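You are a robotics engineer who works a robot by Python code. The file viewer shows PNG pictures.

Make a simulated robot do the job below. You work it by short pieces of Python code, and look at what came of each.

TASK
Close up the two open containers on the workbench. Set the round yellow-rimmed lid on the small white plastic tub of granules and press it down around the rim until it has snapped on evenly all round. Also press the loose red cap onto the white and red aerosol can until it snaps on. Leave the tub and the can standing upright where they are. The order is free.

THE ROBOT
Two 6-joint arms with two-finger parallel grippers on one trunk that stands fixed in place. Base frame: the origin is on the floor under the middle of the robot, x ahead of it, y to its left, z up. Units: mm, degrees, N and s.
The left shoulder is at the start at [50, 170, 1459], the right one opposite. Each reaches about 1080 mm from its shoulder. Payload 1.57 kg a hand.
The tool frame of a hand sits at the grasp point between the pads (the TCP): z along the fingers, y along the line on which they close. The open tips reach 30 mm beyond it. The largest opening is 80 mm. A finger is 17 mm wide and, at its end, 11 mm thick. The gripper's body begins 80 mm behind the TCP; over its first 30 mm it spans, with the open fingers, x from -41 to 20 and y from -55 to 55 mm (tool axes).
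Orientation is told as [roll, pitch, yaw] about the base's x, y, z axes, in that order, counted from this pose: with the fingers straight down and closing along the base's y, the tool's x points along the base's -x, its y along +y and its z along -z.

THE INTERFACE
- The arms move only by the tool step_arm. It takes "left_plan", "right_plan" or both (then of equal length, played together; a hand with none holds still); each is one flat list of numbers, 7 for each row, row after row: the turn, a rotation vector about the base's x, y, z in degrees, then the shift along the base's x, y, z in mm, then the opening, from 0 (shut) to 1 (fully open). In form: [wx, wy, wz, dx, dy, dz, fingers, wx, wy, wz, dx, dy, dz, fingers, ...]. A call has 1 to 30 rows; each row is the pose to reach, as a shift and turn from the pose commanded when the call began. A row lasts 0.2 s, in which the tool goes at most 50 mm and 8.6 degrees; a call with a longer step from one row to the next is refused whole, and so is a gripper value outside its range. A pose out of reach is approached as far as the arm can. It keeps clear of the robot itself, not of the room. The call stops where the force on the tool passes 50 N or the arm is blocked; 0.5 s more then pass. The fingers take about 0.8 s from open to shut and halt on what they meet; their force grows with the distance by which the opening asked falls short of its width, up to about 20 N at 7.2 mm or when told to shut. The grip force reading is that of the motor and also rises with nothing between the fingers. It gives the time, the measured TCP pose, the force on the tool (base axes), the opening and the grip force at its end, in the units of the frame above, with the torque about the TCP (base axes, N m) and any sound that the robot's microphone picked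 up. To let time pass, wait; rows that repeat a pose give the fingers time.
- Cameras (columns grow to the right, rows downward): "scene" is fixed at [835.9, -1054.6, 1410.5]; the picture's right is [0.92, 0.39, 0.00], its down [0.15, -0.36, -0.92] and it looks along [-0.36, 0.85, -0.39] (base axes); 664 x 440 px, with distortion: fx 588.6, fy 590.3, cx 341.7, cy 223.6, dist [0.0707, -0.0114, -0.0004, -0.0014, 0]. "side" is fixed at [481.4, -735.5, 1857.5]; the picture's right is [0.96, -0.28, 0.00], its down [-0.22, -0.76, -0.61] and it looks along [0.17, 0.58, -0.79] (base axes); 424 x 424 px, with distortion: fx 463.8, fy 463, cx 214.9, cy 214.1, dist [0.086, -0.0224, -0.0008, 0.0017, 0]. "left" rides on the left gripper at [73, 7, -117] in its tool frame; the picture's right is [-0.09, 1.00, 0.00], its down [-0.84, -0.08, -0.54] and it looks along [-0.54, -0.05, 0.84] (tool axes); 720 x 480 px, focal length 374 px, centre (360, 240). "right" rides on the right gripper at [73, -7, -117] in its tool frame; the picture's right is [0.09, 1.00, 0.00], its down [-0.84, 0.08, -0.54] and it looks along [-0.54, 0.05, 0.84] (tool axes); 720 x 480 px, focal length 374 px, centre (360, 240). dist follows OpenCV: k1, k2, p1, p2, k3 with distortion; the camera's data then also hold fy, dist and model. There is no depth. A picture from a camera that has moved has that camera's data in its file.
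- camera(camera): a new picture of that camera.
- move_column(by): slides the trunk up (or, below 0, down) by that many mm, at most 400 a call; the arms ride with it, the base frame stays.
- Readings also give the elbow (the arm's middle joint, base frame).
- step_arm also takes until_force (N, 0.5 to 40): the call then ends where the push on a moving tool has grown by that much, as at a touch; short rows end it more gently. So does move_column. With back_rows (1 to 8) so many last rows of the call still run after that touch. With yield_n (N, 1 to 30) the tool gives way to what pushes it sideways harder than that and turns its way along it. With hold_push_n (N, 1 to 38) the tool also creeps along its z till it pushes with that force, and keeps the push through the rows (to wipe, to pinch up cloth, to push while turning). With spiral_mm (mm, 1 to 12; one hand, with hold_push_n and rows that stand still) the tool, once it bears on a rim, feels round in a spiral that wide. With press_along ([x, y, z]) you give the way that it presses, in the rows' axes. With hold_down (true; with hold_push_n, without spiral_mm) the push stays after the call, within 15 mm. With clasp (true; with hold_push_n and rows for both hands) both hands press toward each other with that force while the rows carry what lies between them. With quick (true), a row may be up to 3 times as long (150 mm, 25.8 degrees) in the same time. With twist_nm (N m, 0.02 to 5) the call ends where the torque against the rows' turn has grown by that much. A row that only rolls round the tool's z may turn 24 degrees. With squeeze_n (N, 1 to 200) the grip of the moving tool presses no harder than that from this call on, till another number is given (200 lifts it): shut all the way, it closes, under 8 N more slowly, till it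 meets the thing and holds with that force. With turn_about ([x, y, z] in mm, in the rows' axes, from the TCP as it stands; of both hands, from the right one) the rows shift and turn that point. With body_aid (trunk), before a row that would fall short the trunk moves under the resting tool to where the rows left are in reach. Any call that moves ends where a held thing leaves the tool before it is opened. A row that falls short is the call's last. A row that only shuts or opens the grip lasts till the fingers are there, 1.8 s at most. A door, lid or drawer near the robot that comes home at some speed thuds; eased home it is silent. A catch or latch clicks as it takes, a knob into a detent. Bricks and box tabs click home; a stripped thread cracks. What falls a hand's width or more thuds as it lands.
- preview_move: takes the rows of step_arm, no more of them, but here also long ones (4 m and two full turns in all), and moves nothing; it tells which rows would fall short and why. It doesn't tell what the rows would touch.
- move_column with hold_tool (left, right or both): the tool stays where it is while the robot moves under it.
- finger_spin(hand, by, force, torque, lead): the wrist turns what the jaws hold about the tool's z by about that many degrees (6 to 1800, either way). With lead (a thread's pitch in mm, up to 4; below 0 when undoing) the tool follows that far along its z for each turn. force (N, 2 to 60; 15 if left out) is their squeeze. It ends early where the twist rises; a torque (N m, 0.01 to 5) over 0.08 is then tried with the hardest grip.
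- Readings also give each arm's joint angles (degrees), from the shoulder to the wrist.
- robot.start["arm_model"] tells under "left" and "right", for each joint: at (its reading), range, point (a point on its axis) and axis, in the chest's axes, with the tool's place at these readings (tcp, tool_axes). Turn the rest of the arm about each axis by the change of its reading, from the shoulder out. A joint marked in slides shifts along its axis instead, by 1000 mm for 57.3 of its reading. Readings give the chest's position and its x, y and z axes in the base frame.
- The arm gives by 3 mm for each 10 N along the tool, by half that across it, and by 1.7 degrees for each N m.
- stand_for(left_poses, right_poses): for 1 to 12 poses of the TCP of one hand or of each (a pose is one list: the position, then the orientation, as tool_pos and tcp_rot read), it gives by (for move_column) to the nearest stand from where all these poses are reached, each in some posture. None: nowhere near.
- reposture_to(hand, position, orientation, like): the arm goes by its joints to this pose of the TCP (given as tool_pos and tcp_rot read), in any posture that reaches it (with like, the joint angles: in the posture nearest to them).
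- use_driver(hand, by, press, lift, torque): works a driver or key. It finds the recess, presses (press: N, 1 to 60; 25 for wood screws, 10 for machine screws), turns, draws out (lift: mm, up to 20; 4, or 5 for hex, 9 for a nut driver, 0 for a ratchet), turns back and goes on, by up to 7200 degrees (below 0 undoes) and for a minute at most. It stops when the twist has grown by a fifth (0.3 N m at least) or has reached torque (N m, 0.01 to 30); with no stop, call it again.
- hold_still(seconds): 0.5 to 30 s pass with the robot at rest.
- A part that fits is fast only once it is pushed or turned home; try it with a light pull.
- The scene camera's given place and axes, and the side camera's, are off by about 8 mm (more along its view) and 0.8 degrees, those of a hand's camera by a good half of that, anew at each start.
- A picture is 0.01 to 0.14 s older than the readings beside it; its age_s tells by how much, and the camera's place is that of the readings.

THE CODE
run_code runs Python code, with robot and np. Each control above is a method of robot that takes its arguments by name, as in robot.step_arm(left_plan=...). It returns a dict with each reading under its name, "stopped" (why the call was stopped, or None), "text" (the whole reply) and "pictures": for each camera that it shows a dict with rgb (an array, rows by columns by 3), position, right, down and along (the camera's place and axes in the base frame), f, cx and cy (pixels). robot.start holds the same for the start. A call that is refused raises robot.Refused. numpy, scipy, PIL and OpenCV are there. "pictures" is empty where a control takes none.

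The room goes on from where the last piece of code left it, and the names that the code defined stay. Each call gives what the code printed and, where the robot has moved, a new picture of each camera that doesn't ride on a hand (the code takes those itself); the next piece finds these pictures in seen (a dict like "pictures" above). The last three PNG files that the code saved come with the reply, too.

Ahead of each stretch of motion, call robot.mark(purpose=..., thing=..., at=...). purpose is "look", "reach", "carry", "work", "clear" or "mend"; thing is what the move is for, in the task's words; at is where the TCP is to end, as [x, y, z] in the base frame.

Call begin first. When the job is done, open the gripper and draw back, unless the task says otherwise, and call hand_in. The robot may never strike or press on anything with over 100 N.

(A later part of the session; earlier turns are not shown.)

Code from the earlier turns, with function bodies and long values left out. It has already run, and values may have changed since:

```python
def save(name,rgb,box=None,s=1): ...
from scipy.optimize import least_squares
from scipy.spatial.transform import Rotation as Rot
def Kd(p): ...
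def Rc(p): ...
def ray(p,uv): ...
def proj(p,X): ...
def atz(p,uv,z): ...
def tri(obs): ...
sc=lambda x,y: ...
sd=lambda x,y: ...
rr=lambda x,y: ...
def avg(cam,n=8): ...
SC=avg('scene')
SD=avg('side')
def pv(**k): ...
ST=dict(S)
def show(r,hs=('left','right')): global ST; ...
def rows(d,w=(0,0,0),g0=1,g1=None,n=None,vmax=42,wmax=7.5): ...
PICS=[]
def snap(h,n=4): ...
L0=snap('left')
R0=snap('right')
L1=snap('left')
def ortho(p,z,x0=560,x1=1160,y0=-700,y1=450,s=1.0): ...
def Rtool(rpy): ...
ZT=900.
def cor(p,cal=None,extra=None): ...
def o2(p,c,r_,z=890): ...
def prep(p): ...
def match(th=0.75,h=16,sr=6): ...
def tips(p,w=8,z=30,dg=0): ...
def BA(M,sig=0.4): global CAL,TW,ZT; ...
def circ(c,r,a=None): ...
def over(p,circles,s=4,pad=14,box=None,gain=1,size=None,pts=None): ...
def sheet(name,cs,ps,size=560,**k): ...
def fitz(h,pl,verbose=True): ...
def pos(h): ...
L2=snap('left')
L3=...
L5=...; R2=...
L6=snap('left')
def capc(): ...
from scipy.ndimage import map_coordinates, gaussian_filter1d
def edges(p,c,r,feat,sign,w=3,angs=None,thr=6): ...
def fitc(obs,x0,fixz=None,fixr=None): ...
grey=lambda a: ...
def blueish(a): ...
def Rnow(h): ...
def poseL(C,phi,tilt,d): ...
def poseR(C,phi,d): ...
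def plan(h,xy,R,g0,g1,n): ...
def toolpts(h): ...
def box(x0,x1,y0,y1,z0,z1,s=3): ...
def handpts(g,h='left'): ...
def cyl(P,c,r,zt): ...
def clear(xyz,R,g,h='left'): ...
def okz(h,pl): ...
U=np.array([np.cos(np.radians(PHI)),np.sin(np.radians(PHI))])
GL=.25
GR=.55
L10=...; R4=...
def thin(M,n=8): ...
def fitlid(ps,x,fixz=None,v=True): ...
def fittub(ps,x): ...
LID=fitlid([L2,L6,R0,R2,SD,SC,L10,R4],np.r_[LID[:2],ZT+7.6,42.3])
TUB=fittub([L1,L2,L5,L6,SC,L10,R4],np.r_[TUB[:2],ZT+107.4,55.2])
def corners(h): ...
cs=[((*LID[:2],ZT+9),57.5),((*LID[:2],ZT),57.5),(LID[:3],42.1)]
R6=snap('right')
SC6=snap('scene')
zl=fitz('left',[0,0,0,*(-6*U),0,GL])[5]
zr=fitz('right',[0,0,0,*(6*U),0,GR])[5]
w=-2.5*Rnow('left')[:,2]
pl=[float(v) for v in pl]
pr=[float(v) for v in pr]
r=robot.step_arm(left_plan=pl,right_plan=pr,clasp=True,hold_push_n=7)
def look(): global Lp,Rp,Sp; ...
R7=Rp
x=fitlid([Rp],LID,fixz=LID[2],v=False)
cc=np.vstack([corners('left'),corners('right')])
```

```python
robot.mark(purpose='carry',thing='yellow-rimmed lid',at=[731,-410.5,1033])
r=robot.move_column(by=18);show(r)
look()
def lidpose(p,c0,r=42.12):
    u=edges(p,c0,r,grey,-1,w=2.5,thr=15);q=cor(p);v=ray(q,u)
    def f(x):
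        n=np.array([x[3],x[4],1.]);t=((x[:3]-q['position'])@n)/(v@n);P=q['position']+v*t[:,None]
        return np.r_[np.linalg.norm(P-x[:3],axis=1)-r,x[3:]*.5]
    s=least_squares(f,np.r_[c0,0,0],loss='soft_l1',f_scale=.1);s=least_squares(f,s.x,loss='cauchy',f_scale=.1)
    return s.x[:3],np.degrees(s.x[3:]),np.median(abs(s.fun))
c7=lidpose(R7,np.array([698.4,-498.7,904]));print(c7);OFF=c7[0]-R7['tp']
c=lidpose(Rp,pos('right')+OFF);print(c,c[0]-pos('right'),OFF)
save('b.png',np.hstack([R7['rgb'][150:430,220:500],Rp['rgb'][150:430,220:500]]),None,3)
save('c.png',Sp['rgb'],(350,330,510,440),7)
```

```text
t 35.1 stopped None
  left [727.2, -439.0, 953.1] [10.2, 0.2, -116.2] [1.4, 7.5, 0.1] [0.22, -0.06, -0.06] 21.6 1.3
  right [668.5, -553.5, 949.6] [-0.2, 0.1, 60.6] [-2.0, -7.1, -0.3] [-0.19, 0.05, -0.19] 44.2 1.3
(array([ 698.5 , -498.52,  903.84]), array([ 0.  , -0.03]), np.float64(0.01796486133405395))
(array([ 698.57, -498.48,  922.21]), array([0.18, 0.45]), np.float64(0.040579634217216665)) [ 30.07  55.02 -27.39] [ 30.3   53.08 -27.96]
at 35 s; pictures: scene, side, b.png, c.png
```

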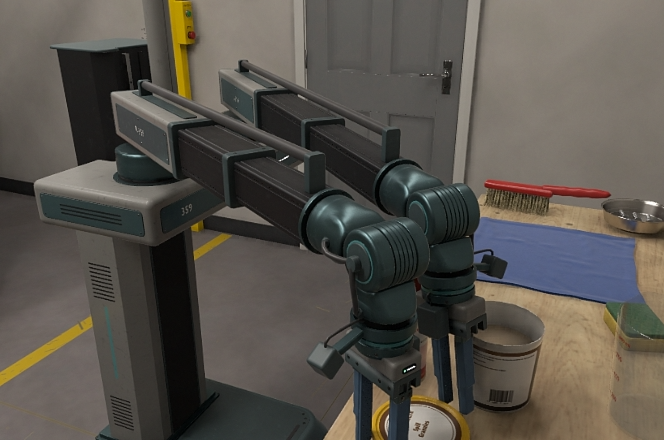

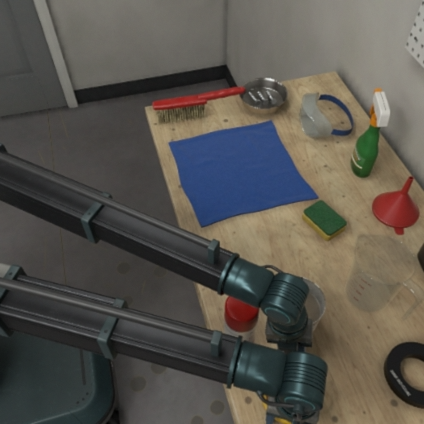

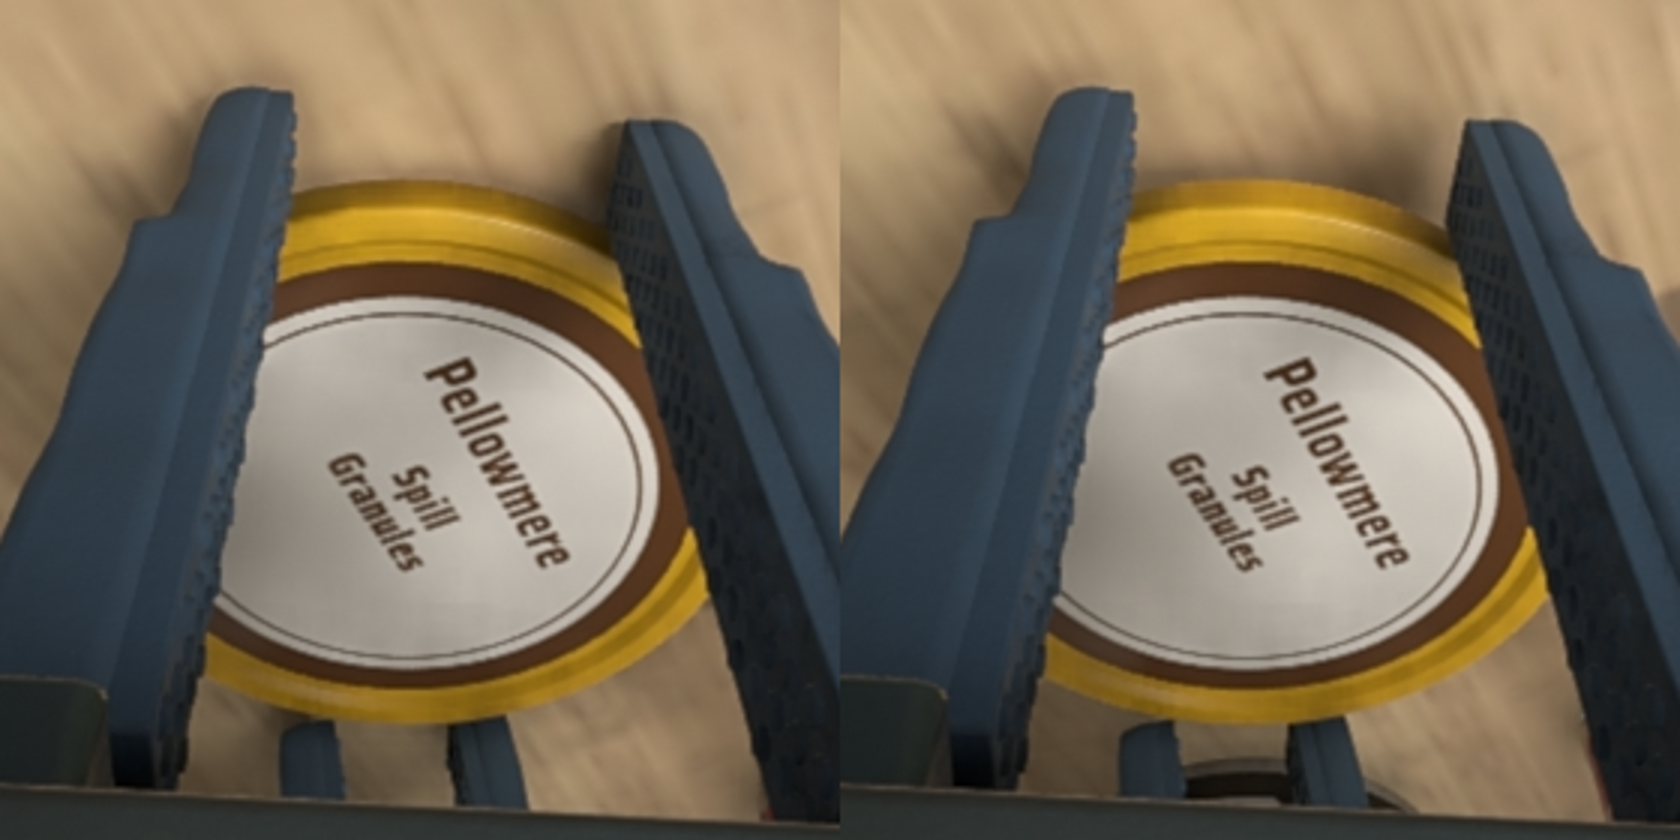

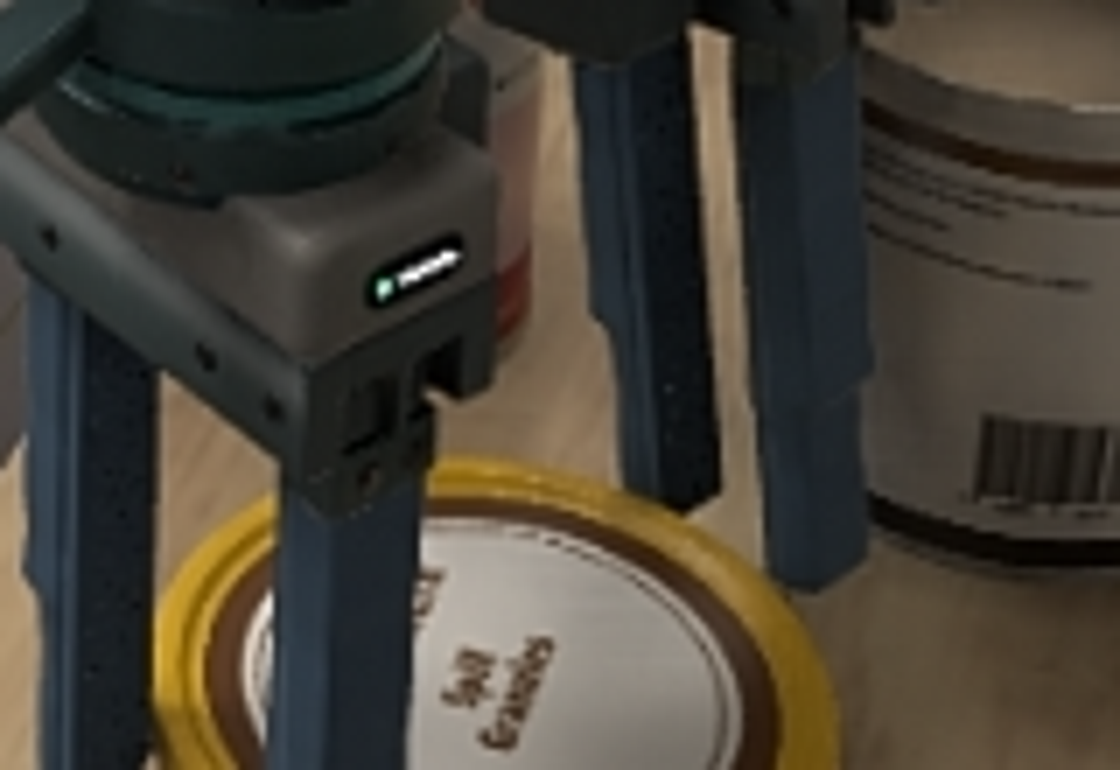

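```python
r=robot.move_column(by=104);show(r)
look();R8=Rp;L12=Lp;S8=Sp
OFFC=c[0]-cor(PICS[-6])['position'];print(PICS[-6]['cam'])
c=lidpose(Rp,cor(Rp)['position']+OFFC);print(c)
D=TUB[:2]-(c[0][:2]+[2,0]);print(D)
pl=fitz('left',rows([*D,0],g0=GL,n=14));pr=fitz('right',rows([*(D*.1),0],g0=GR,n=14))
for zl in (-1,0,1):
    for zr in (-1,0,1):
        a=np.array(rows([*D,0],g0=GL,n=14)).reshape(-1,7);a[:,5]=zl
        b=np.array(rows([*D,0],g0=GR,n=14)).reshape(-1,7);b[:,5]=zr
        print(zl,zr,robot.preview_move(left_plan=a.ravel().tolist(),right_plan=b.ravel().tolist())['text'][:120])
save('a.png',Lp['rgb'],None,1.5);save('b.png',Rp['rgb'],None,1.5)
```

```text
t 36.7 stopped None
  left [725.3, -438.9, 1056.9] [10.2, 0.2, -116.2] [1.4, 7.8, 0.1] [0.18, -0.04, -0.04] 21.6 1.2
  right [667.1, -551.5, 1054.4] [-0.2, 0.1, 60.6] [-2.0, -6.2, -0.4] [-0.2, 0.04, -0.15] 44.2 0.7
right
(array([ 699.54, -498.7 , 1025.4 ]), array([ 0.03, -0.08]), np.float64(0.029973263003505224))
[ 62.13 140.47]
dz ok [np.float64(-1.0), np.float64(0.0), np.float64(1.0)]
dz ok [np.float64(-2.0), np.float64(-1.0), np.float64(0.0), np.float64(1.0), np.float64(2.0)]
-1 -1 every row is in reach
-1 0 every row is in reach
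-1 1 every row is in reach
0 -1 every row is in reach
0 0 every row is in reach
0 1 every row is in reach
1 -1 every row is in reach
1 0 every row is in reach
1 1 every row is in reach
at 37 s; pictures: scene, side, a.png, b.png
```

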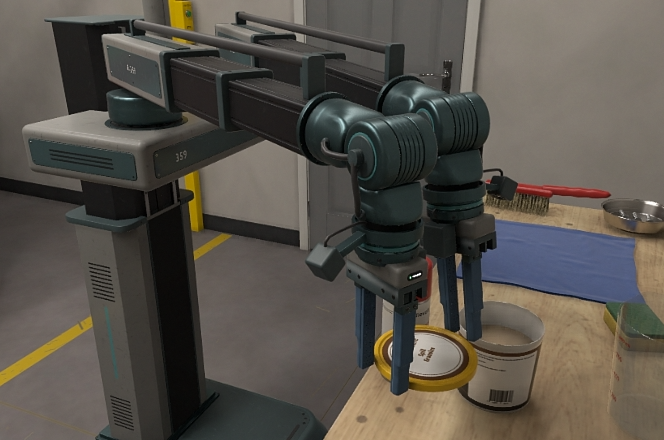

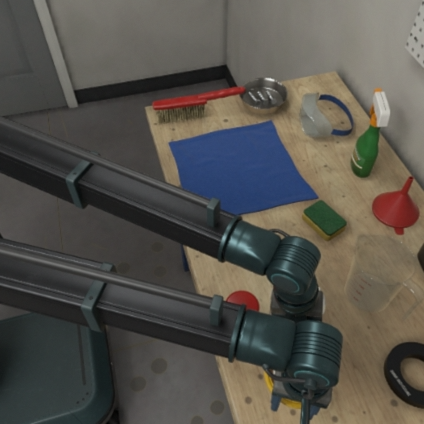

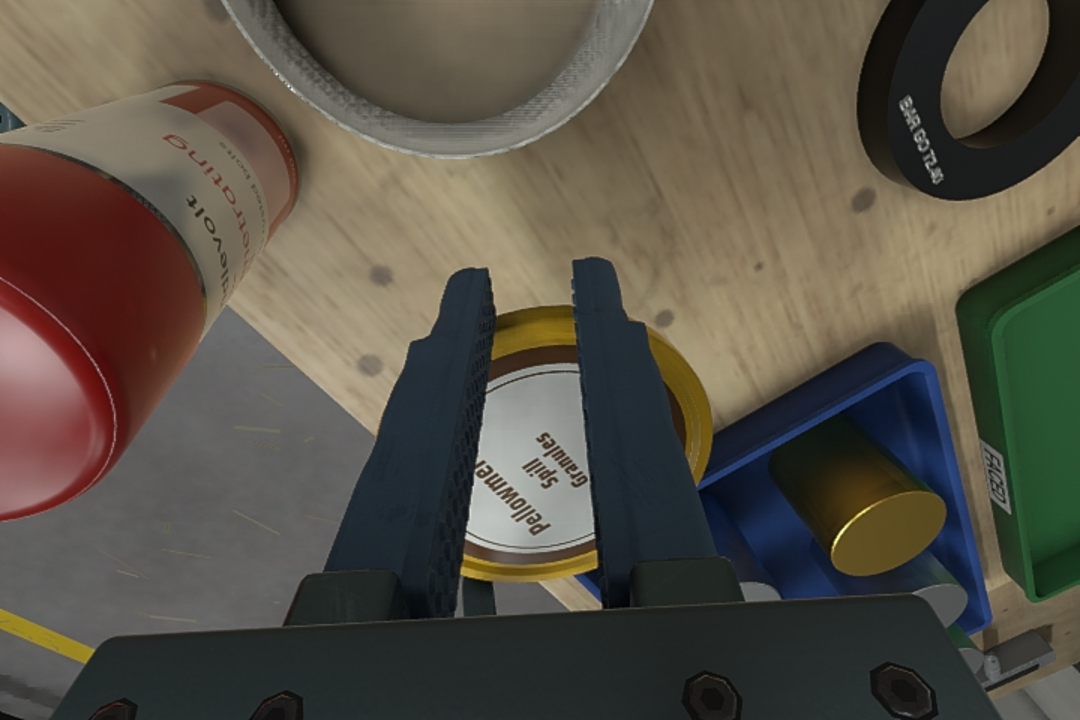

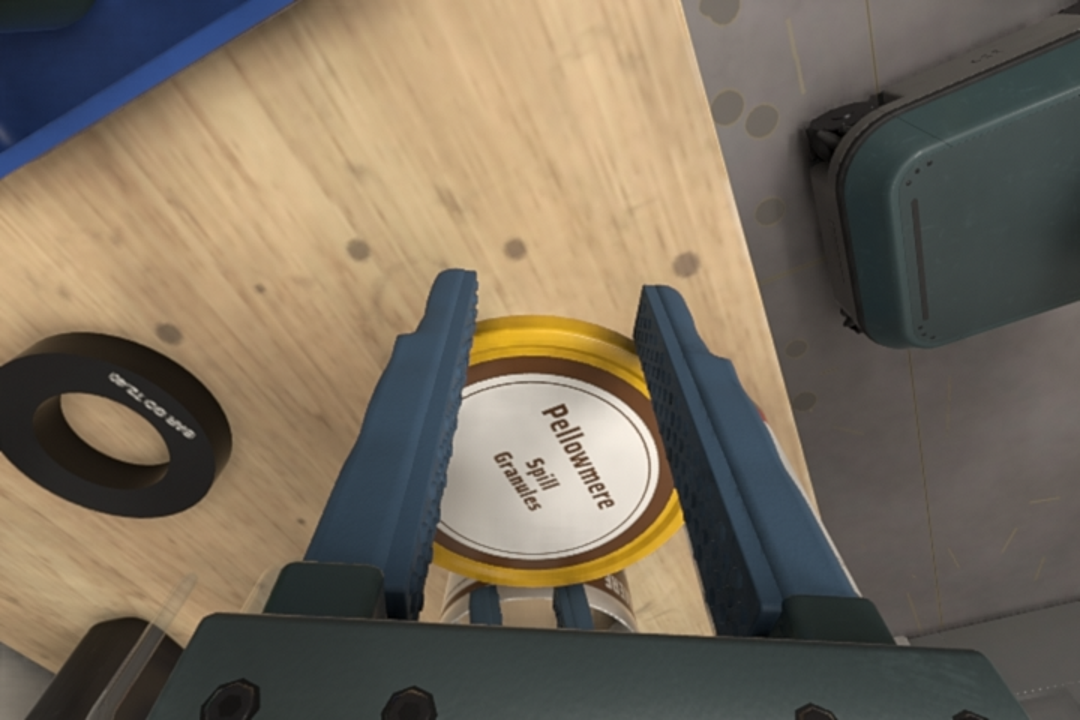

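```python
print([min(min(v[0] for v in clear(pos(h)+np.r_[D*s,0],Rnow(h),ST[h+'_grip_width'],h).values()) for s in np.linspace(0,1,11)) for h in('left','right')])
cs_=fitlid([S8],np.r_[c[0]+[2,0,0],42.1],fixz=c[0][2]+.4,v=False)
a=rows([*D,0],g0=GL,n=16);b=rows([*D,0],g0=GR,n=16)
r=robot.step_arm(left_plan=a,right_plan=b,clasp=True,hold_push_n=7,turn_about=[30,54,-27]);show(r)
look();R9=Rp;L13=Lp;S9=Sp
c=lidpose(Rp,cor(Rp)['position']+OFFC);print(c)
cs_=fitlid([Sp],np.r_[c[0]+[2,0,0],42.1],fixz=c[0][2]+.4,v=False)
cl_=fitlid([Lp],np.r_[c[0]+[2,0,0],42.1],fixz=c[0][2]+.4,v=False)
print(TUB)
cs=[(TUB[:3],55.2),((*TUB[:2],ZT),49)]
save('a.png',over(Lp,cs,s=2,box=(0,0,720,480)));save('b.png',over(Rp,cs,s=2,box=(0,0,720,480)))
save('c.png',over(Sp,cs,s=6,box=(420,250,580,420),gain=1.3))
```

```text
[45, 30]
lid [ 701.11 -498.3  1025.8    42.19] 0.1058480940113902
t 40.4 stopped None
  left [779.5, -314.8, 1056.8] [10.4, -0.4, -116.3] [0.3, 1.0, 0.9] [-0.02, 0.01, 0.02] 20.8 0.1
  right [737.7, -395.2, 1054.0] [0.0, -0.4, 60.8] [0.4, -0.4, -0.4] [0.0, 0.0, 0.02] 44.2 0.1
  | left joints allow a turn about the tool's z of: [90.0, -170.0]
  | right joints allow a turn about the tool's z of: [140.0, -90.0]
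(array([ 771.62, -346.18, 1025.39]), array([ 0., -0.]), np.float64(9.957666211525443e-09))
lid [ 773.41 -347.08 1025.79   42.07] 1.9554136088117957e-08
lid [ 773.62 -342.61 1025.79   42.19] 0.541809033275114
[ 763.66 -358.24 1003.83   55.16]
at 40 s; pictures: scene, side, a.png, b.png, c.png
```

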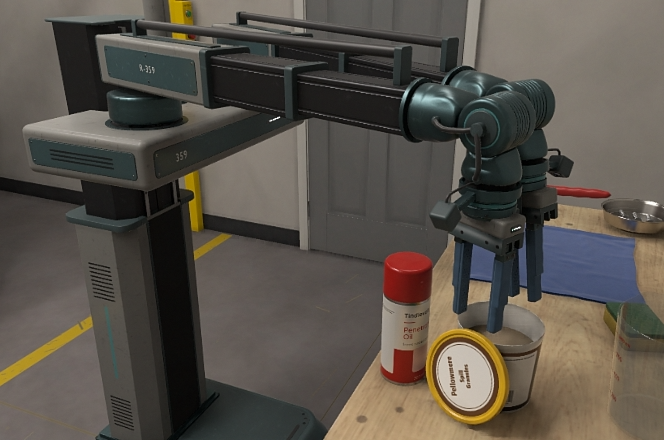

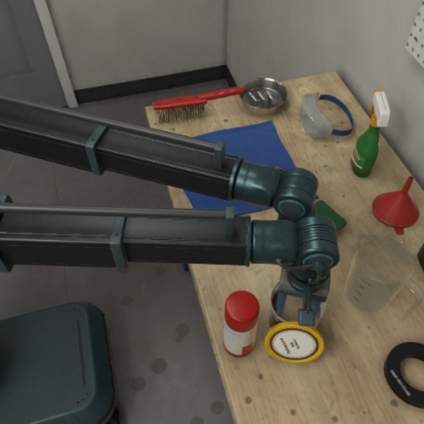

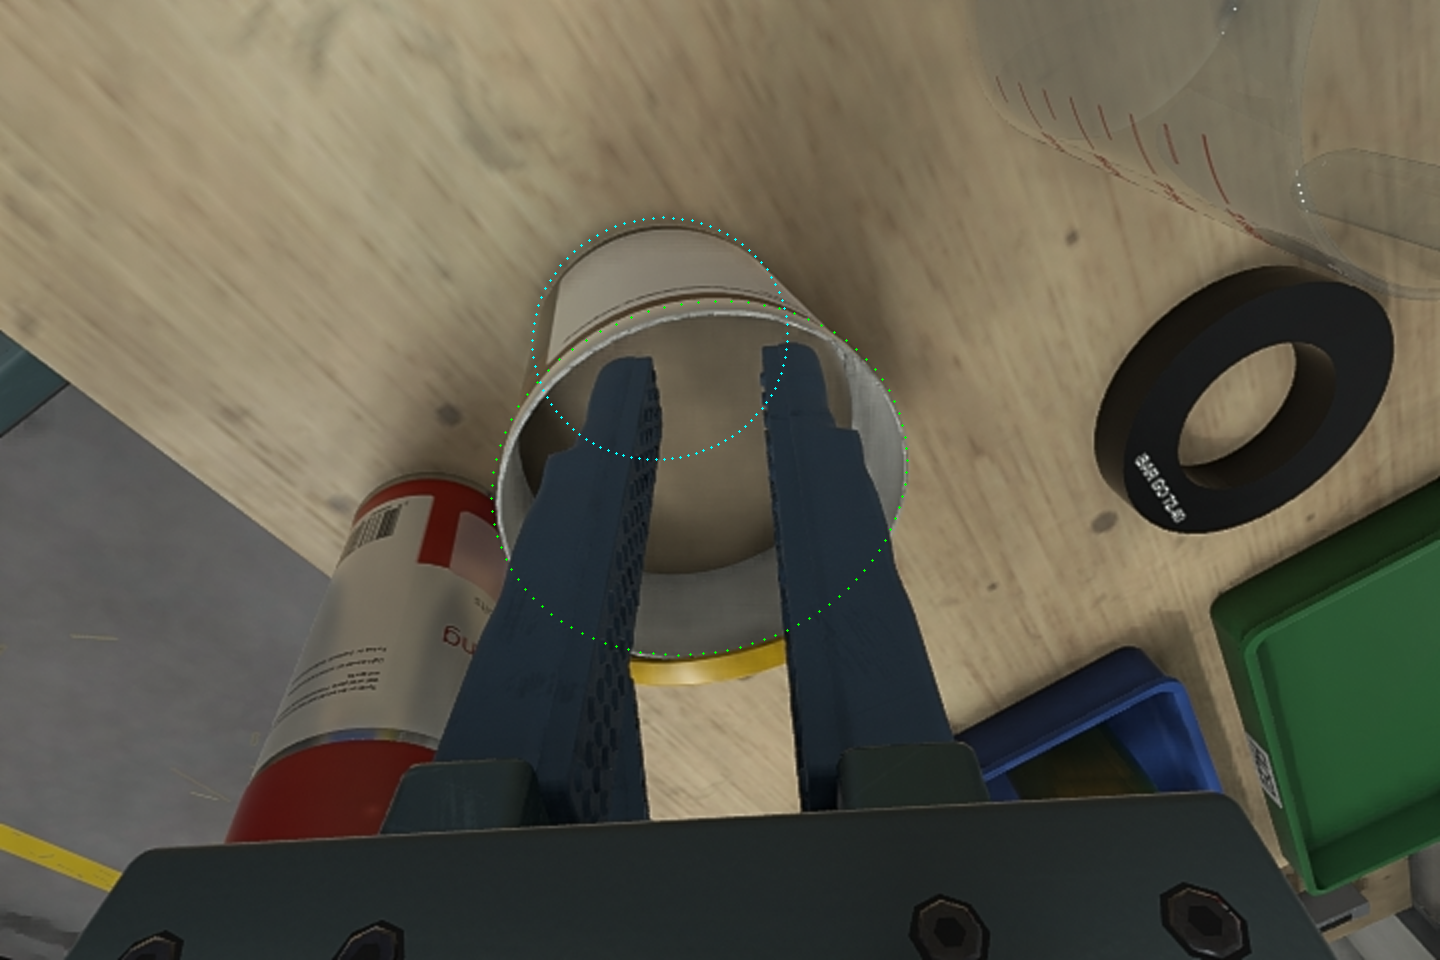

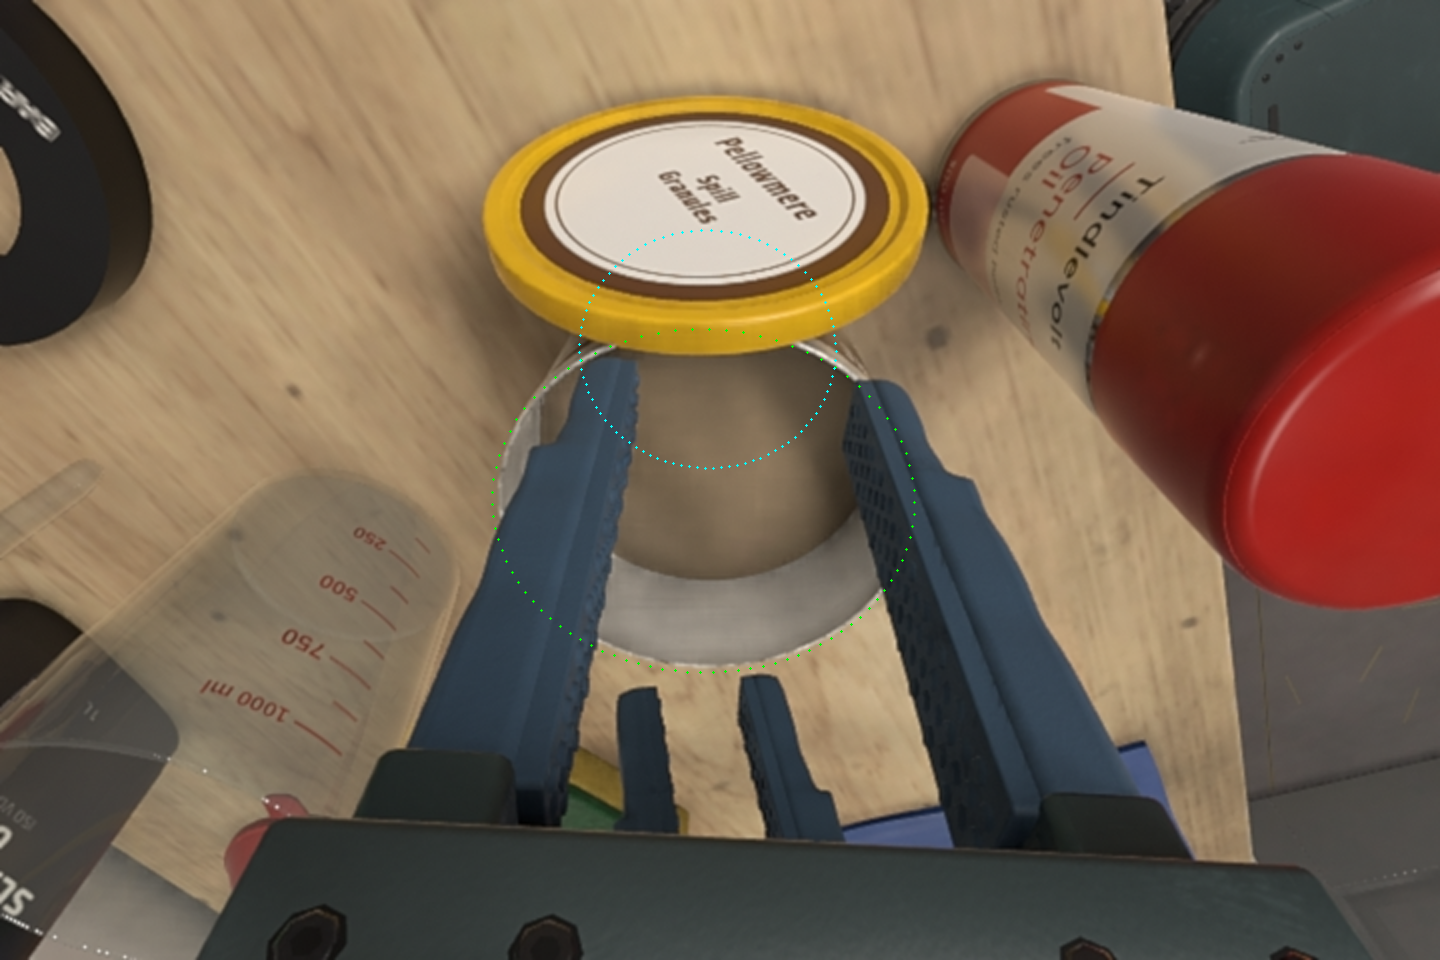

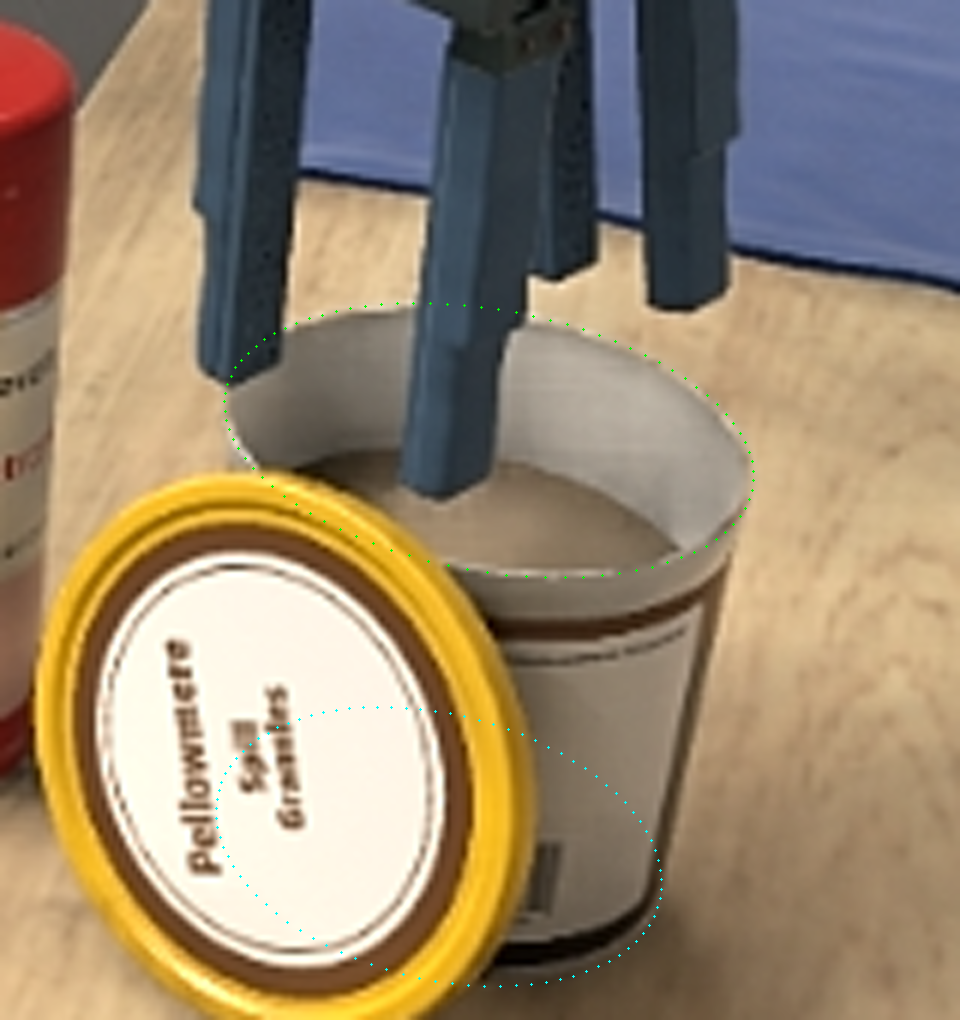

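```python
def frame(az,el):
    n=np.array([np.cos(el)*np.cos(az),np.cos(el)*np.sin(az),np.sin(el)])
    e1=np.array([-np.sin(az),np.cos(az),0]);e2=np.cross(n,e1);return e1,e2,n
def circ3(c,n,r,k=90):
    n=np.array(n,float)/np.linalg.norm(n);e1=np.cross([0.3,1,0.1],n);e1/=np.linalg.norm(e1);e2=np.cross(n,e1)
    a=np.linspace(0,2*np.pi,k,endpoint=False);return np.array(c)+r*(np.outer(np.cos(a),e1)+np.outer(np.sin(a),e2))
def edges3(p,c,n,r,feat=grey,sign=-1,w=3,thr=15):
    q=cor(p);F=feat(p['rgb']);out=[];rs=np.linspace(r-w,r+w,61)
    for d in circ3([0,0,0],n,1):
        u=proj(q,c+np.outer(rs,d))
        if u.min()<2 or u[:,0].max()>F.shape[1]-3 or u[:,1].max()>F.shape[0]-3: continue
        v=map_coordinates(F,[u[:,1],u[:,0]],order=1);st=np.linalg.norm(u[1]-u[0])
        g=sign*gaussian_filter1d(v,0.6/st,order=1,mode='nearest')/st;k=g.argmax()
        if 3<k<57 and g[k]>thr: out.append(u[k])
    return np.array(out)
def fit3(obs,c,n,r=42.15):
    n0=np.array(n,float)
    def f(x):
        n=x[3:]/np.linalg.norm(x[3:]);res=[[(np.linalg.norm(x[3:])-1)*10]]
        for p,u in obs:
            if len(u)==0: continue
            q=cor(p);v=ray(q,u);t=((x[:3]-q['position'])@n)/(v@n);P=q['position']+v*t[:,None]
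            res.append((np.linalg.norm(P-x[:3],axis=1)-r)*q['f']/np.mean(abs(t)))
        return np.concatenate(res)
    s=least_squares(f,np.r_[c,n0],loss='soft_l1',f_scale=.3);s=least_squares(f,s.x,loss='cauchy',f_scale=.4)
    return s.x[:3],s.x[3:]/np.linalg.norm(s.x[3:]),np.median(abs(s.fun))
SD9=snap('side')
IM=[L0,L1,R0,SD,SC,L2,L3,L5,R2,L6,L10,R4,R9,L13]
M=thin(match(th=0.8),6);ZPRIOR=899.5;BA(M)
TUB=fittub([L1,L2,L5,L6,SC,L10,R4],np.r_[TUB[:2],ZT+107.3,55.2])
TUB2=fittub([L13,R9,S9],TUB)
us=np.array([(240,552),(97,720),(300,966),(446,790),(150,585),(400,660)])/6-.5+[420,250]
ur=np.array([(546,203),(706,121),(865,200),(706,285)])/2-.5
cL,nL,e=fit3([(S9,us),(R9,ur)],[725,-430,955],frame(np.radians(241),.4)[2]);print(cL,nL,e)
for it in range(2):
    cL,nL,e=fit3([(p,edges3(p,cL,nL,42.15)) for p in (S9,R9,SD9)],cL,nL);print(cL,nL,e)
print(np.degrees(np.arctan2(nL[1],nL[0]))%360,np.degrees(np.arcsin(nL[2])))
P=np.vstack([circ3(cL,nL,42.15),circ3(cL-7.6*nL,nL,57.5),circ3(cL+1*nL,nL,57.5)]);print(P[:,2].min(),P[:,2].max())
cs=[(TUB[:3],55.2)]
save('a.png',over(R9,cs,s=3,box=(200,20,520,360),pts=proj(cor(R9),P)));save('b.png',over(S9,cs,s=6,box=(410,280,570,440),pts=proj(cor(S9),P)))
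```

```text
[(0, 1, 30), (0, 2, 30), (0, 3, 30), (0, 4, 30), (0, 5, 30), (0, 6, 17), (0, 7, 30), (0, 9, 30), (0, 11, 6), (0, 12, 5), (1, 2, 30), (1, 3, 30), (1, 4, 30), (1, 5, 30), (1, 6, 20), (1, 7, 30), (1, 8, 9), (1, 9, 30), (1, 10, 4), (1, 11, 14), (1, 12, 11), (1, 13, 30), (2, 3, 30), (2, 4, 12), (2, 5, 30), (2, 6, 17), (2, 7, 11), (2, 8, 30), (2, 9, 30), (2, 10, 30), (2, 11, 30), (2, 12, 30), (2, 13, 30), (3, 4, 30), (3, 5, 30), (3, 6, 15), (3, 7, 30), (3, 8, 30), (3, 9, 30), (3, 10, 18), (3, 11, 29), (3, 12, 30), (3, 13, 30), (4, 5, 30), (4, 6, 1), (4, 7, 4), (4, 8, 1), (4, 9, 18), (4, 10, 1), (4, 12, 1), (4, 13, 8), (5, 6, 27), (5, 7, 30), (5, 8, 29), (5, 9, 30), (5, 10, 30), (5, 11, 30), (5, 12, 7), (5, 13, 30), (6, 7, 7), (6, 8, 2), (6, 9, 20), (6, 11, 4), (6, 12, 3), (6, 13, 4), (7, 8, 7), (7, 9, 29), (7, 10, 1), (7, 11, 1), (7, 12, 8), (7, 13, 20), (8, 9, 25), (8, 10, 30), (8, 11, 30), (8, 12, 12), (8, 13, 30), (9, 10, 6), (9, 11, 27), (9, 12, 21), (9, 13, 25), (10, 11, 30), (10, 12, 4), (10, 13, 28), (11, 12, 14), (11, 13, 25), (12, 13, 21)]
ZT 899.3274523532705 +- 0.32370485261181703 tip [ 8.08 28.33  0.36] rms 0.45172805346143746 1988
left [ 0.2   0.28 -0.07  3.25  0.53  6.13] [0.04 0.04 0.04 0.2  0.27 0.38]
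right [-0.11 -0.12 -0.26 -3.33 -1.61  5.05] [0.04 0.04 0.05 0.21 0.3  0.48]
scene [-0.76  0.15  0.47  1.04 -5.74 -0.55] [0.05 0.07 0.07 1.21 0.96 1.25]
side [-0.14  0.24  0.21  2.87 -0.72  6.58] [0.08 0.1  0.07 2.1  1.65 1.08]
[[-0.01 -0.02 -0.02 -0.03  0.01 -0.01]
 [ 0.04  0.08  0.05 -0.11 -0.08  0.64]
 [-0.06  0.   -0.03 -0.21  0.13 -0.01]
 [ 0.02  0.02 -0.04 -0.1   0.11  0.09]
 [-0.03 -0.01  0.06  0.18 -0.24 -0.21]
 [-0.04  0.02  0.04  0.01 -0.83 -0.12]
 [ 0.   -0.01 -0.04 -0.18 -0.05  0.03]
 [-0.    0.   -0.07 -0.08 -0.07  0.16]
 [ 0.11  0.08  0.02 -0.49 -0.06 -0.05]
 [ 0.06  0.02  0.03  1.8   0.24 -0.12]
 [ 0.06  0.05  0.04  0.76  0.3   0.34]
 [-0.04  0.02 -0.02  0.07  0.13 -0.35]]
tub [ 763.04 -358.44 1006.42   55.14] 0.21084900897415862
   left 71 (array([ 762.94, -358.33, 1006.42,   55.13]), np.float64(0.15429602077496146))
   left 48 (array([ 763.14, -358.45, 1006.42,   55.33]), np.float64(0.1264598506471173))
   left 56 (array([ 763.22, -358.48, 1006.42,   55.21]), np.float64(0.09998076012544142))
   left 45 (array([ 763.  , -358.54, 1006.42,   55.13]), np.float64(0.11733070777897509))
   scene 53 (array([ 762.88, -358.81, 1006.42,   55.3 ]), np.float64(0.31900327705876375))
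   left 28 (array([ 763.28, -358.67, 1006.42,   54.55]), np.float64(0.08701682772555287))
   right 43 (array([ 762.52, -358.6 , 1006.42,   55.61]), np.float64(0.25191693656945313))
tub [ 763.3  -358.18 1005.59   55.33] 0.962192995483424
   left 47 (array([ 762.95, -357.81, 1005.59,   55.41]), np.float64(1.1848959125331389))
   right 31 (array([ 763.34, -358.27, 1005.59,   55.4 ]), np.float64(0.1890887990589471))
   scene 20 (array([ 762.31, -359.23, 1005.59,   53.89]), np.float64(0.16033433399850539))
[ 733.51 -425.77  957.92] [-0.41 -0.87  0.28] 0.041965887717440815
[ 733.89 -426.06  958.27] [-0.38 -0.88  0.28] 0.12646665566660706
[ 733.9  -426.06  958.29] [-0.38 -0.88  0.28] 0.13531221385903272
246.65934229424988 16.045965685493417
900.9310347757278 1013.823723022861
at 40 s; pictures: a.png, b.png
```

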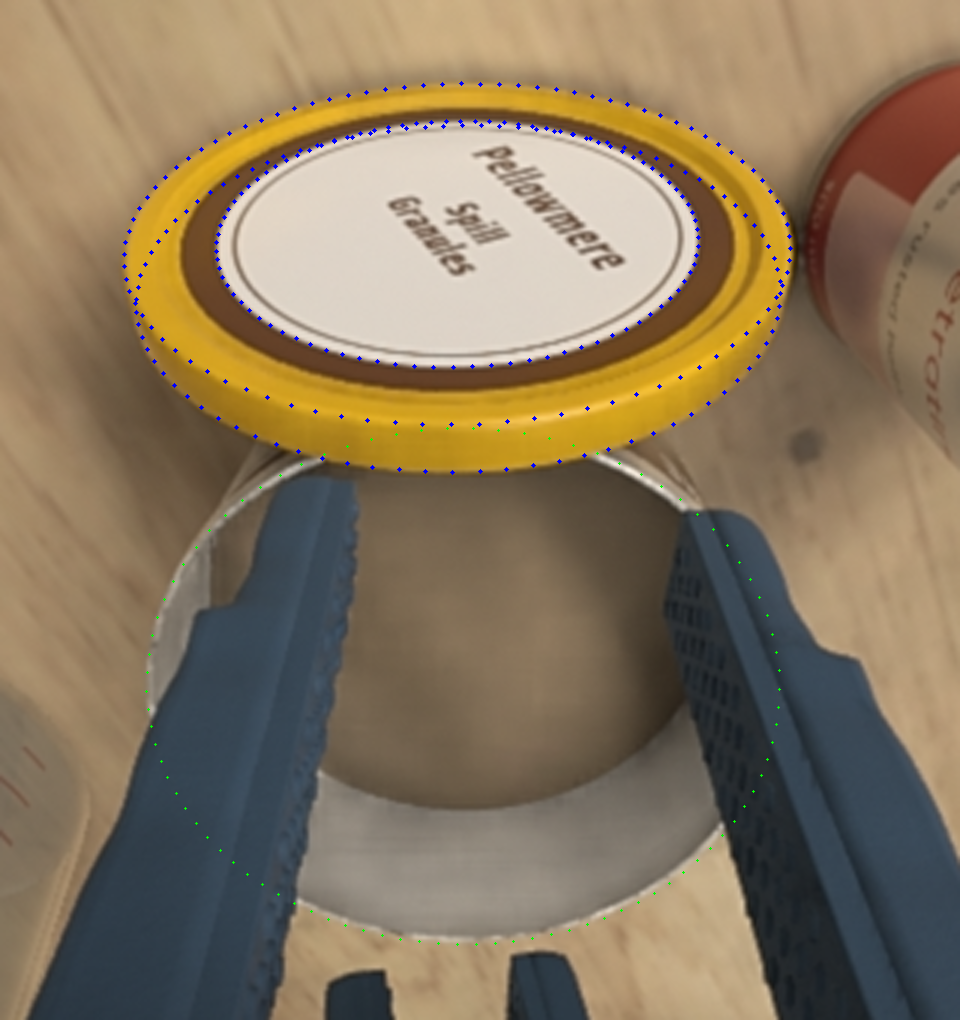

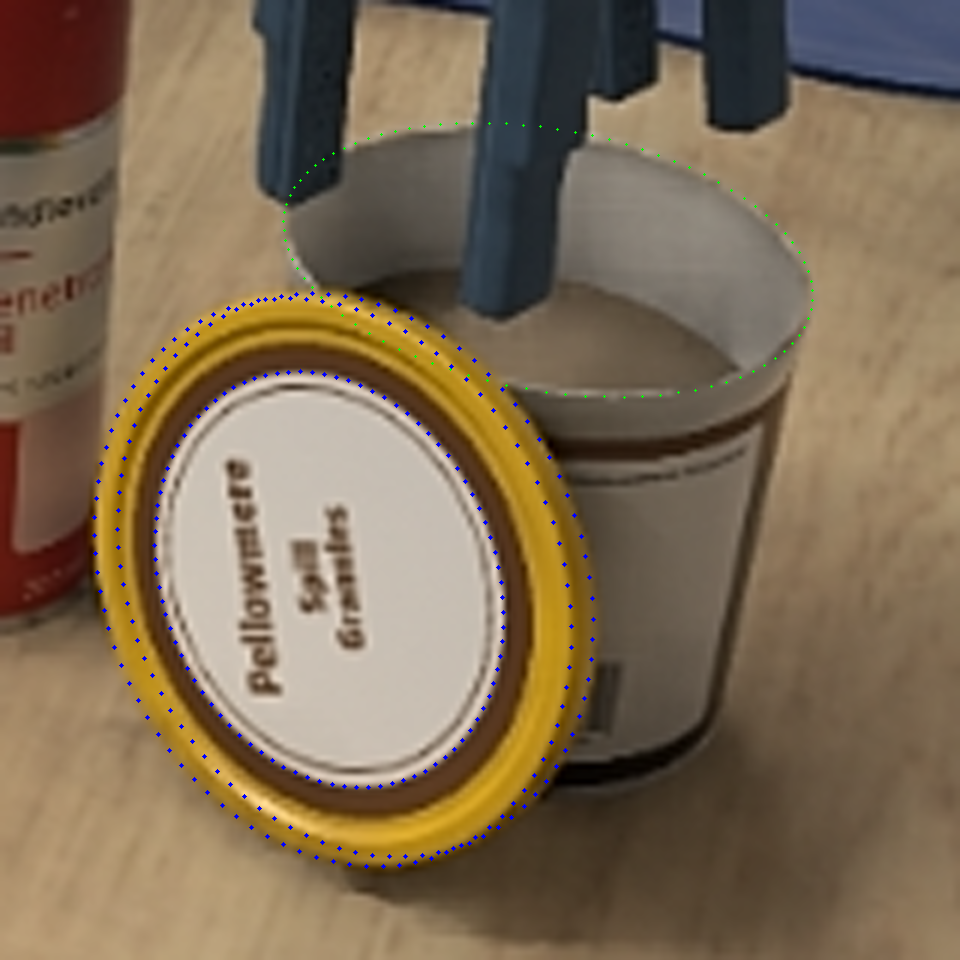

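```python
q=cor(R0);Rt=Rtool(R0['tr']);o=(q['position']-R0['tp'])@Rt
for uv in [(706,291),(740,297),(766,335),(790,362),(808,367),(830,400),(875,462),(920,515),(983,603)]:
    v=ray(q,[rr(*uv)])[0]@Rt;print(o+v*(8.3-o[0])/v[0])
e1,e2,_=frame(np.arctan2(nL[1],nL[0]),np.arcsin(nL[2]));print(e1,e2,nL)
RG=np.c_[-e1,-nL,-e2];print(np.linalg.det(RG))
TG=cL-3.0*nL+57.0*e1+(30-15)*e2;TP=TG+16*e1;print(TG,TP)
def handpts(g,h='left'):
    s=1 if h=='left' else -1
    a=np.radians(np.arange(0,360,8));f=np.vstack([box(-8.7,8.7,g/2,g/2+11.5,8,30,1.5),box(-9.2,9.2,g/2,g/2+15.5,-65,8,1.5)])
    return dict(body=np.vstack([box(-20,20,-45,45,-118,-80),box(-41,-20,-20,20,-118,-80)]),
      fing=np.vstack([f,f*[1,-1,1],box(-12,12,-g/2-16,g/2+16,-80,-62)]),
      cam=np.vstack([box(60,100,7*s-16,7*s+16,-146,-108),box(30,70,-10,10,-142,-125)]),
      wrist=np.vstack([np.c_[36*np.cos(a),36*np.sin(a),0*a+z] for z in np.arange(-190,-117,4)]+[np.c_[50*np.cos(a),50*np.sin(a),0*a+z] for z in np.arange(-255,-186,8)]))
print(clear(TG,RG,19,'right'),clear(TP,RG,19,'right'))
GP=19/80
RP=Rtool([0,0,-70])
pl=fitz('left',plan('left',[475,190],RP,GL,GL,22))
pr0=np.array(plan('right',TP[:2],RG,GR,GP,19)).reshape(-1,7);pr0=np.vstack([np.tile([0,0,0,0,0,0,GR],(3,1)),pr0])
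for dz in range(-3,4):
    pr=pr0.copy();pr[:,5]+=dz;print(dz,robot.preview_move(left_plan=pl,right_plan=pr.ravel().tolist())['text'][:150])
print([round((pos('right')+q[3:6]+handpts(q[6]*80,'right')['fing']@(Rot.from_rotvec(q[:3],degrees=True).as_matrix()@Rnow('right')).T)[:,2].min()) for q in pr0])
```

```text
[ 8.3  40.29 27.48]
[ 8.3  49.22 25.36]
[ 8.3  49.28  4.74]
[ 8.3  50.67 -7.11]
[ 8.3  54.18 -8.68]
[  8.3   53.69 -20.98]
[  8.3   53.66 -39.25]
[  8.3   54.78 -51.3 ]
[  8.3   54.46 -66.79]
[ 0.92 -0.4   0.  ] [0.11 0.25 0.96] [-0.38 -0.88  0.28]
1.0000000000000002
[ 789.02 -442.19  971.88] [ 803.71 -448.53  971.88]
{'body': (114, 28), 'fing': (122, 1), 'cam': (35, 65), 'wrist': (101, 67)} {'body': (130, 28), 'fing': (138, 15), 'cam': (50, 65), 'wrist': (116, 68)}
dz ok []
Traceback (most recent call last):
  File "code30", line 18, in <module>
    pl=fitz('left',plan('left',[475,190],RP,GL,GL,22))
  File "code11", line 8, in fitz
    if not ok: raise Exception('no dz passes')
               ^^^^^^^^^^^^^^^^^^^^^^^^^^^^^^^
Exception: no dz passes
at 40 s; pictures: scene, side
```

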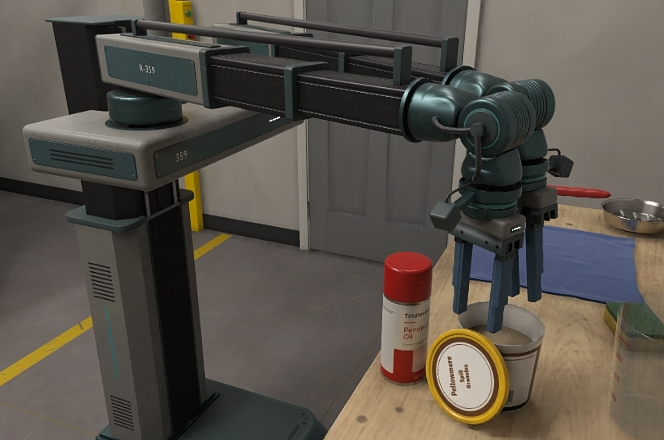

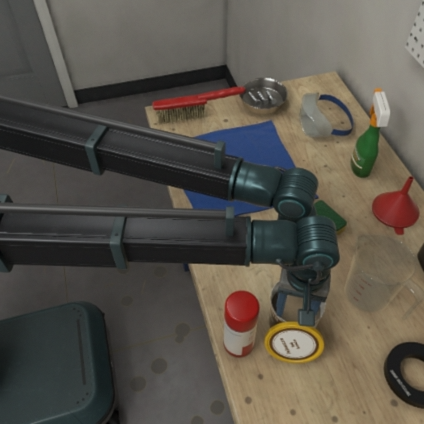

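```python
TG=cL-3.0*nL+57.0*e1+(30-10)*e2;TP=TG+16*e1;GP=17/80
print(clear(TG,RG,17,'right'))
for xy in ([475,190],[490,190],[500,190],[480,300]):
    for dz in (-1,0,1):
        pl=np.array(plan('left',xy,RP,GL,GL,22)).reshape(-1,7);pl[:,5]+=dz
        print(xy,dz,robot.preview_move(left_plan=pl.ravel().tolist())['text'][:200])
```

```text
{'body': (114, 33), 'fing': (122, 2), 'cam': (35, 70), 'wrist': (101, 72)}
[475, 190] -1 left hand would fall short: row 5, 6, 7, 9 (row 5: the arm can't take that pose from this posture; short by 9.0 mm and 1.0 degrees; no clear posture reaches the last pose from here; with body_aid the 
[475, 190] 0 left hand would fall short: row 16 (row 16: the arm can't take that pose from this posture; short by 11.0 mm and 1.0 degrees; another posture of the arm reaches the last pose; with body_aid the robot 
[475, 190] 1 left hand would fall short: row 14, 16, 17, 18, 19 (row 14: the arm can't take that pose from this posture; short by 10.0 mm and 1.0 degrees; another posture of the arm reaches the last pose; with bod
[490, 190] -1 left hand would fall short: row 5, 6, 7, 9 (row 5: the arm can't take that pose from this posture; short by 9.0 mm and 1.0 degrees; no clear posture reaches the last pose from here; with body_aid the 
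[490, 190] 0 left hand would fall short: row 16 (row 16: the arm can't take that pose from this posture; short by 11.0 mm and 1.0 degrees; another posture of the arm reaches the last pose; with body_aid the robot 
[490, 190] 1 left hand would fall short: row 14, 16, 17, 18, 19 (row 14: the arm can't take that pose from this posture; short by 10.0 mm and 1.0 degrees; another posture of the arm reaches the last pose; with bod
[500, 190] -1 left hand would fall short: row 5, 6, 7, 9 (row 5: the arm can't take that pose from this posture; short by 8.0 mm and 1.0 degrees; no clear posture reaches the last pose from here; with body_aid the 
[500, 190] 0 left hand would fall short: row 16 (row 16: the arm can't take that pose from this posture; short by 11.0 mm and 1.0 degrees; another posture of the arm reaches the last pose; with body_aid the robot 
[500, 190] 1 left hand would fall short: row 14, 16, 17, 18, 19 (row 14: the arm can't take that pose from this posture; short by 13.0 mm and 1.0 degrees; another posture of the arm reaches the last pose; with bod
[480, 300] -1 left hand would fall short: row 5, 6, 7, 9 (row 5: the arm can't take that pose from this posture; short by 19.0 mm and 1.0 degrees; no clear posture reaches the last pose from here; with body_aid the
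[480, 300] 0 left hand would fall short: row 16, 17 (row 16: the arm can't take that pose from this posture; short by 20.0 mm and 1.0 degrees; another posture of the arm reaches the last pose; with body_aid the ro
[480, 300] 1 left hand would fall short: row 14, 15, 16, 17, 18, 19 (row 14: the arm can't take that pose from this posture; short by 23.0 mm and 2.0 degrees; another posture of the arm reaches the last pose; with
at 40 s; pictures: scene, side
```

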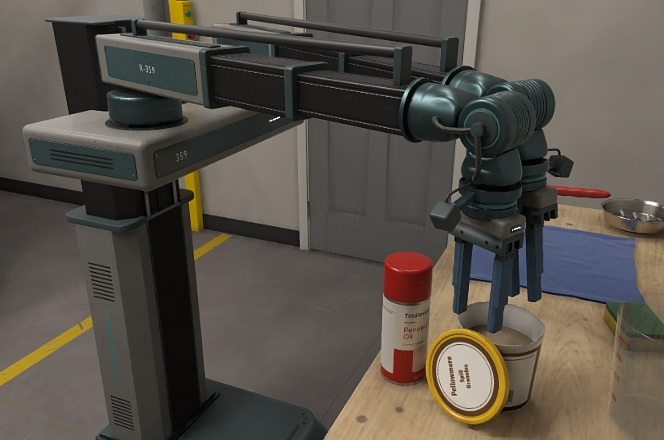

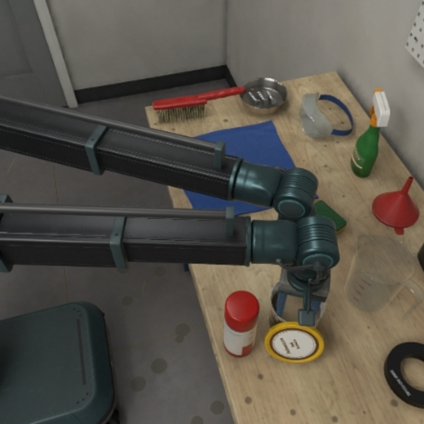

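```python
def fitz2(h,pl,other=None,A=np.arange(-3,3.1,1),B=np.arange(-4,4.1,1)):
    pl=np.array(pl,float).reshape(-1,7);ok=[]
    s=np.cumsum(np.linalg.norm(np.diff(np.vstack([np.zeros(3),pl[:,3:6]]),axis=0),axis=1));s=s/max(s[-1],1e-6)
    for a in A:
        for b in B:
            q=pl.copy();q[:,5]+=a+(b-a)*s
            t=robot.preview_move(**{h+'_plan':q.ravel().tolist()},**(other or {}))['text']
            if 'every row is in reach' in t: ok.append((a,b))
            if a==0 and b==0: t0=t
    if not ok: raise Exception('no dz passes: '+t0)
    ok=np.array(ok);a,b=ok.mean(0);q=pl.copy();q[:,5]+=a+(b-a)*s
    if 'every row' not in robot.preview_move(**{h+'_plan':q.ravel().tolist()},**(other or {}))['text']:
        a,b=ok[np.argmin(np.linalg.norm(ok-ok.mean(0),axis=1))];q=pl.copy();q[:,5]+=a+(b-a)*s
    print(h,'z fit',len(ok),a,b);return q.ravel().tolist()
pl=fitz2('left',plan('left',[480,190],RP,GL,GL,22))
pr0=np.array(plan('right',TP[:2],RG,GR,GP,19)).reshape(-1,7);pr0=np.vstack([np.tile([0,0,0,0,0,0,GR],(3,1)),pr0])
zmin=[round((pos('right')+q[3:6]+handpts(q[6]*80,'right')['fing']@(Rot.from_rotvec(q[:3],degrees=True).as_matrix()@Rnow('right')).T)[:,2].min()) for q in pr0];print(zmin)
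pr=fitz2('right',pr0,dict(left_plan=pl))
if min(zmin)>1018:
    robot.mark(purpose='mend',thing='yellow-rimmed lid',at=[float(v) for v in TG])
    r=robot.step_arm(left_plan=pl,right_plan=pr);show(r);print(r['right_joint angles'],TP)
    look();R10=Rp
    save('a.png',over(Rp,cs,s=2,box=(0,0,720,480),pts=proj(cor(Rp),P)));save('b.png',Lp['rgb'])
```

```text
left z fit 6 1.0 -1.5
[1024, 1024, 1024, 1024, 1024, 1023, 1023, 1023, 1022, 1022, 1022, 1022, 1023, 1023, 1024, 1025, 1026, 1026, 1027, 1028, 1028, 1028]
right z fit 30 -1.0 -1.5
t 45.7 stopped None
  left [486.6, 176.4, 1055.0] [0.1, -0.3, -71.0] [-0.2, 0.6, -0.2] [-0.02, -0.01, 0.05] 20.8 0.1
  right [803.3, -446.2, 1062.2] [-16.0, 0.2, -22.9] [0.1, -0.1, 0.8] [0.01, 0.0, 0.0] 16.0 0.1
  | left hand out of reach, approached as far as the arm can: row 21 (row 21: the arm can't take that pose from this posture; short by 11.0 mm and 1.0 degrees)
  | left joints allow a turn about the tool's z of: [100.0, -240.0]
  | right joints allow a turn about the tool's z of: [160.0, -170.0]
[15.8, 0.0, 11.5, 11.8, -15.8, -92.0, 6.7] [ 804.25 -447.26  976.68]
at 46 s; pictures: scene, side, a.png, b.png
```

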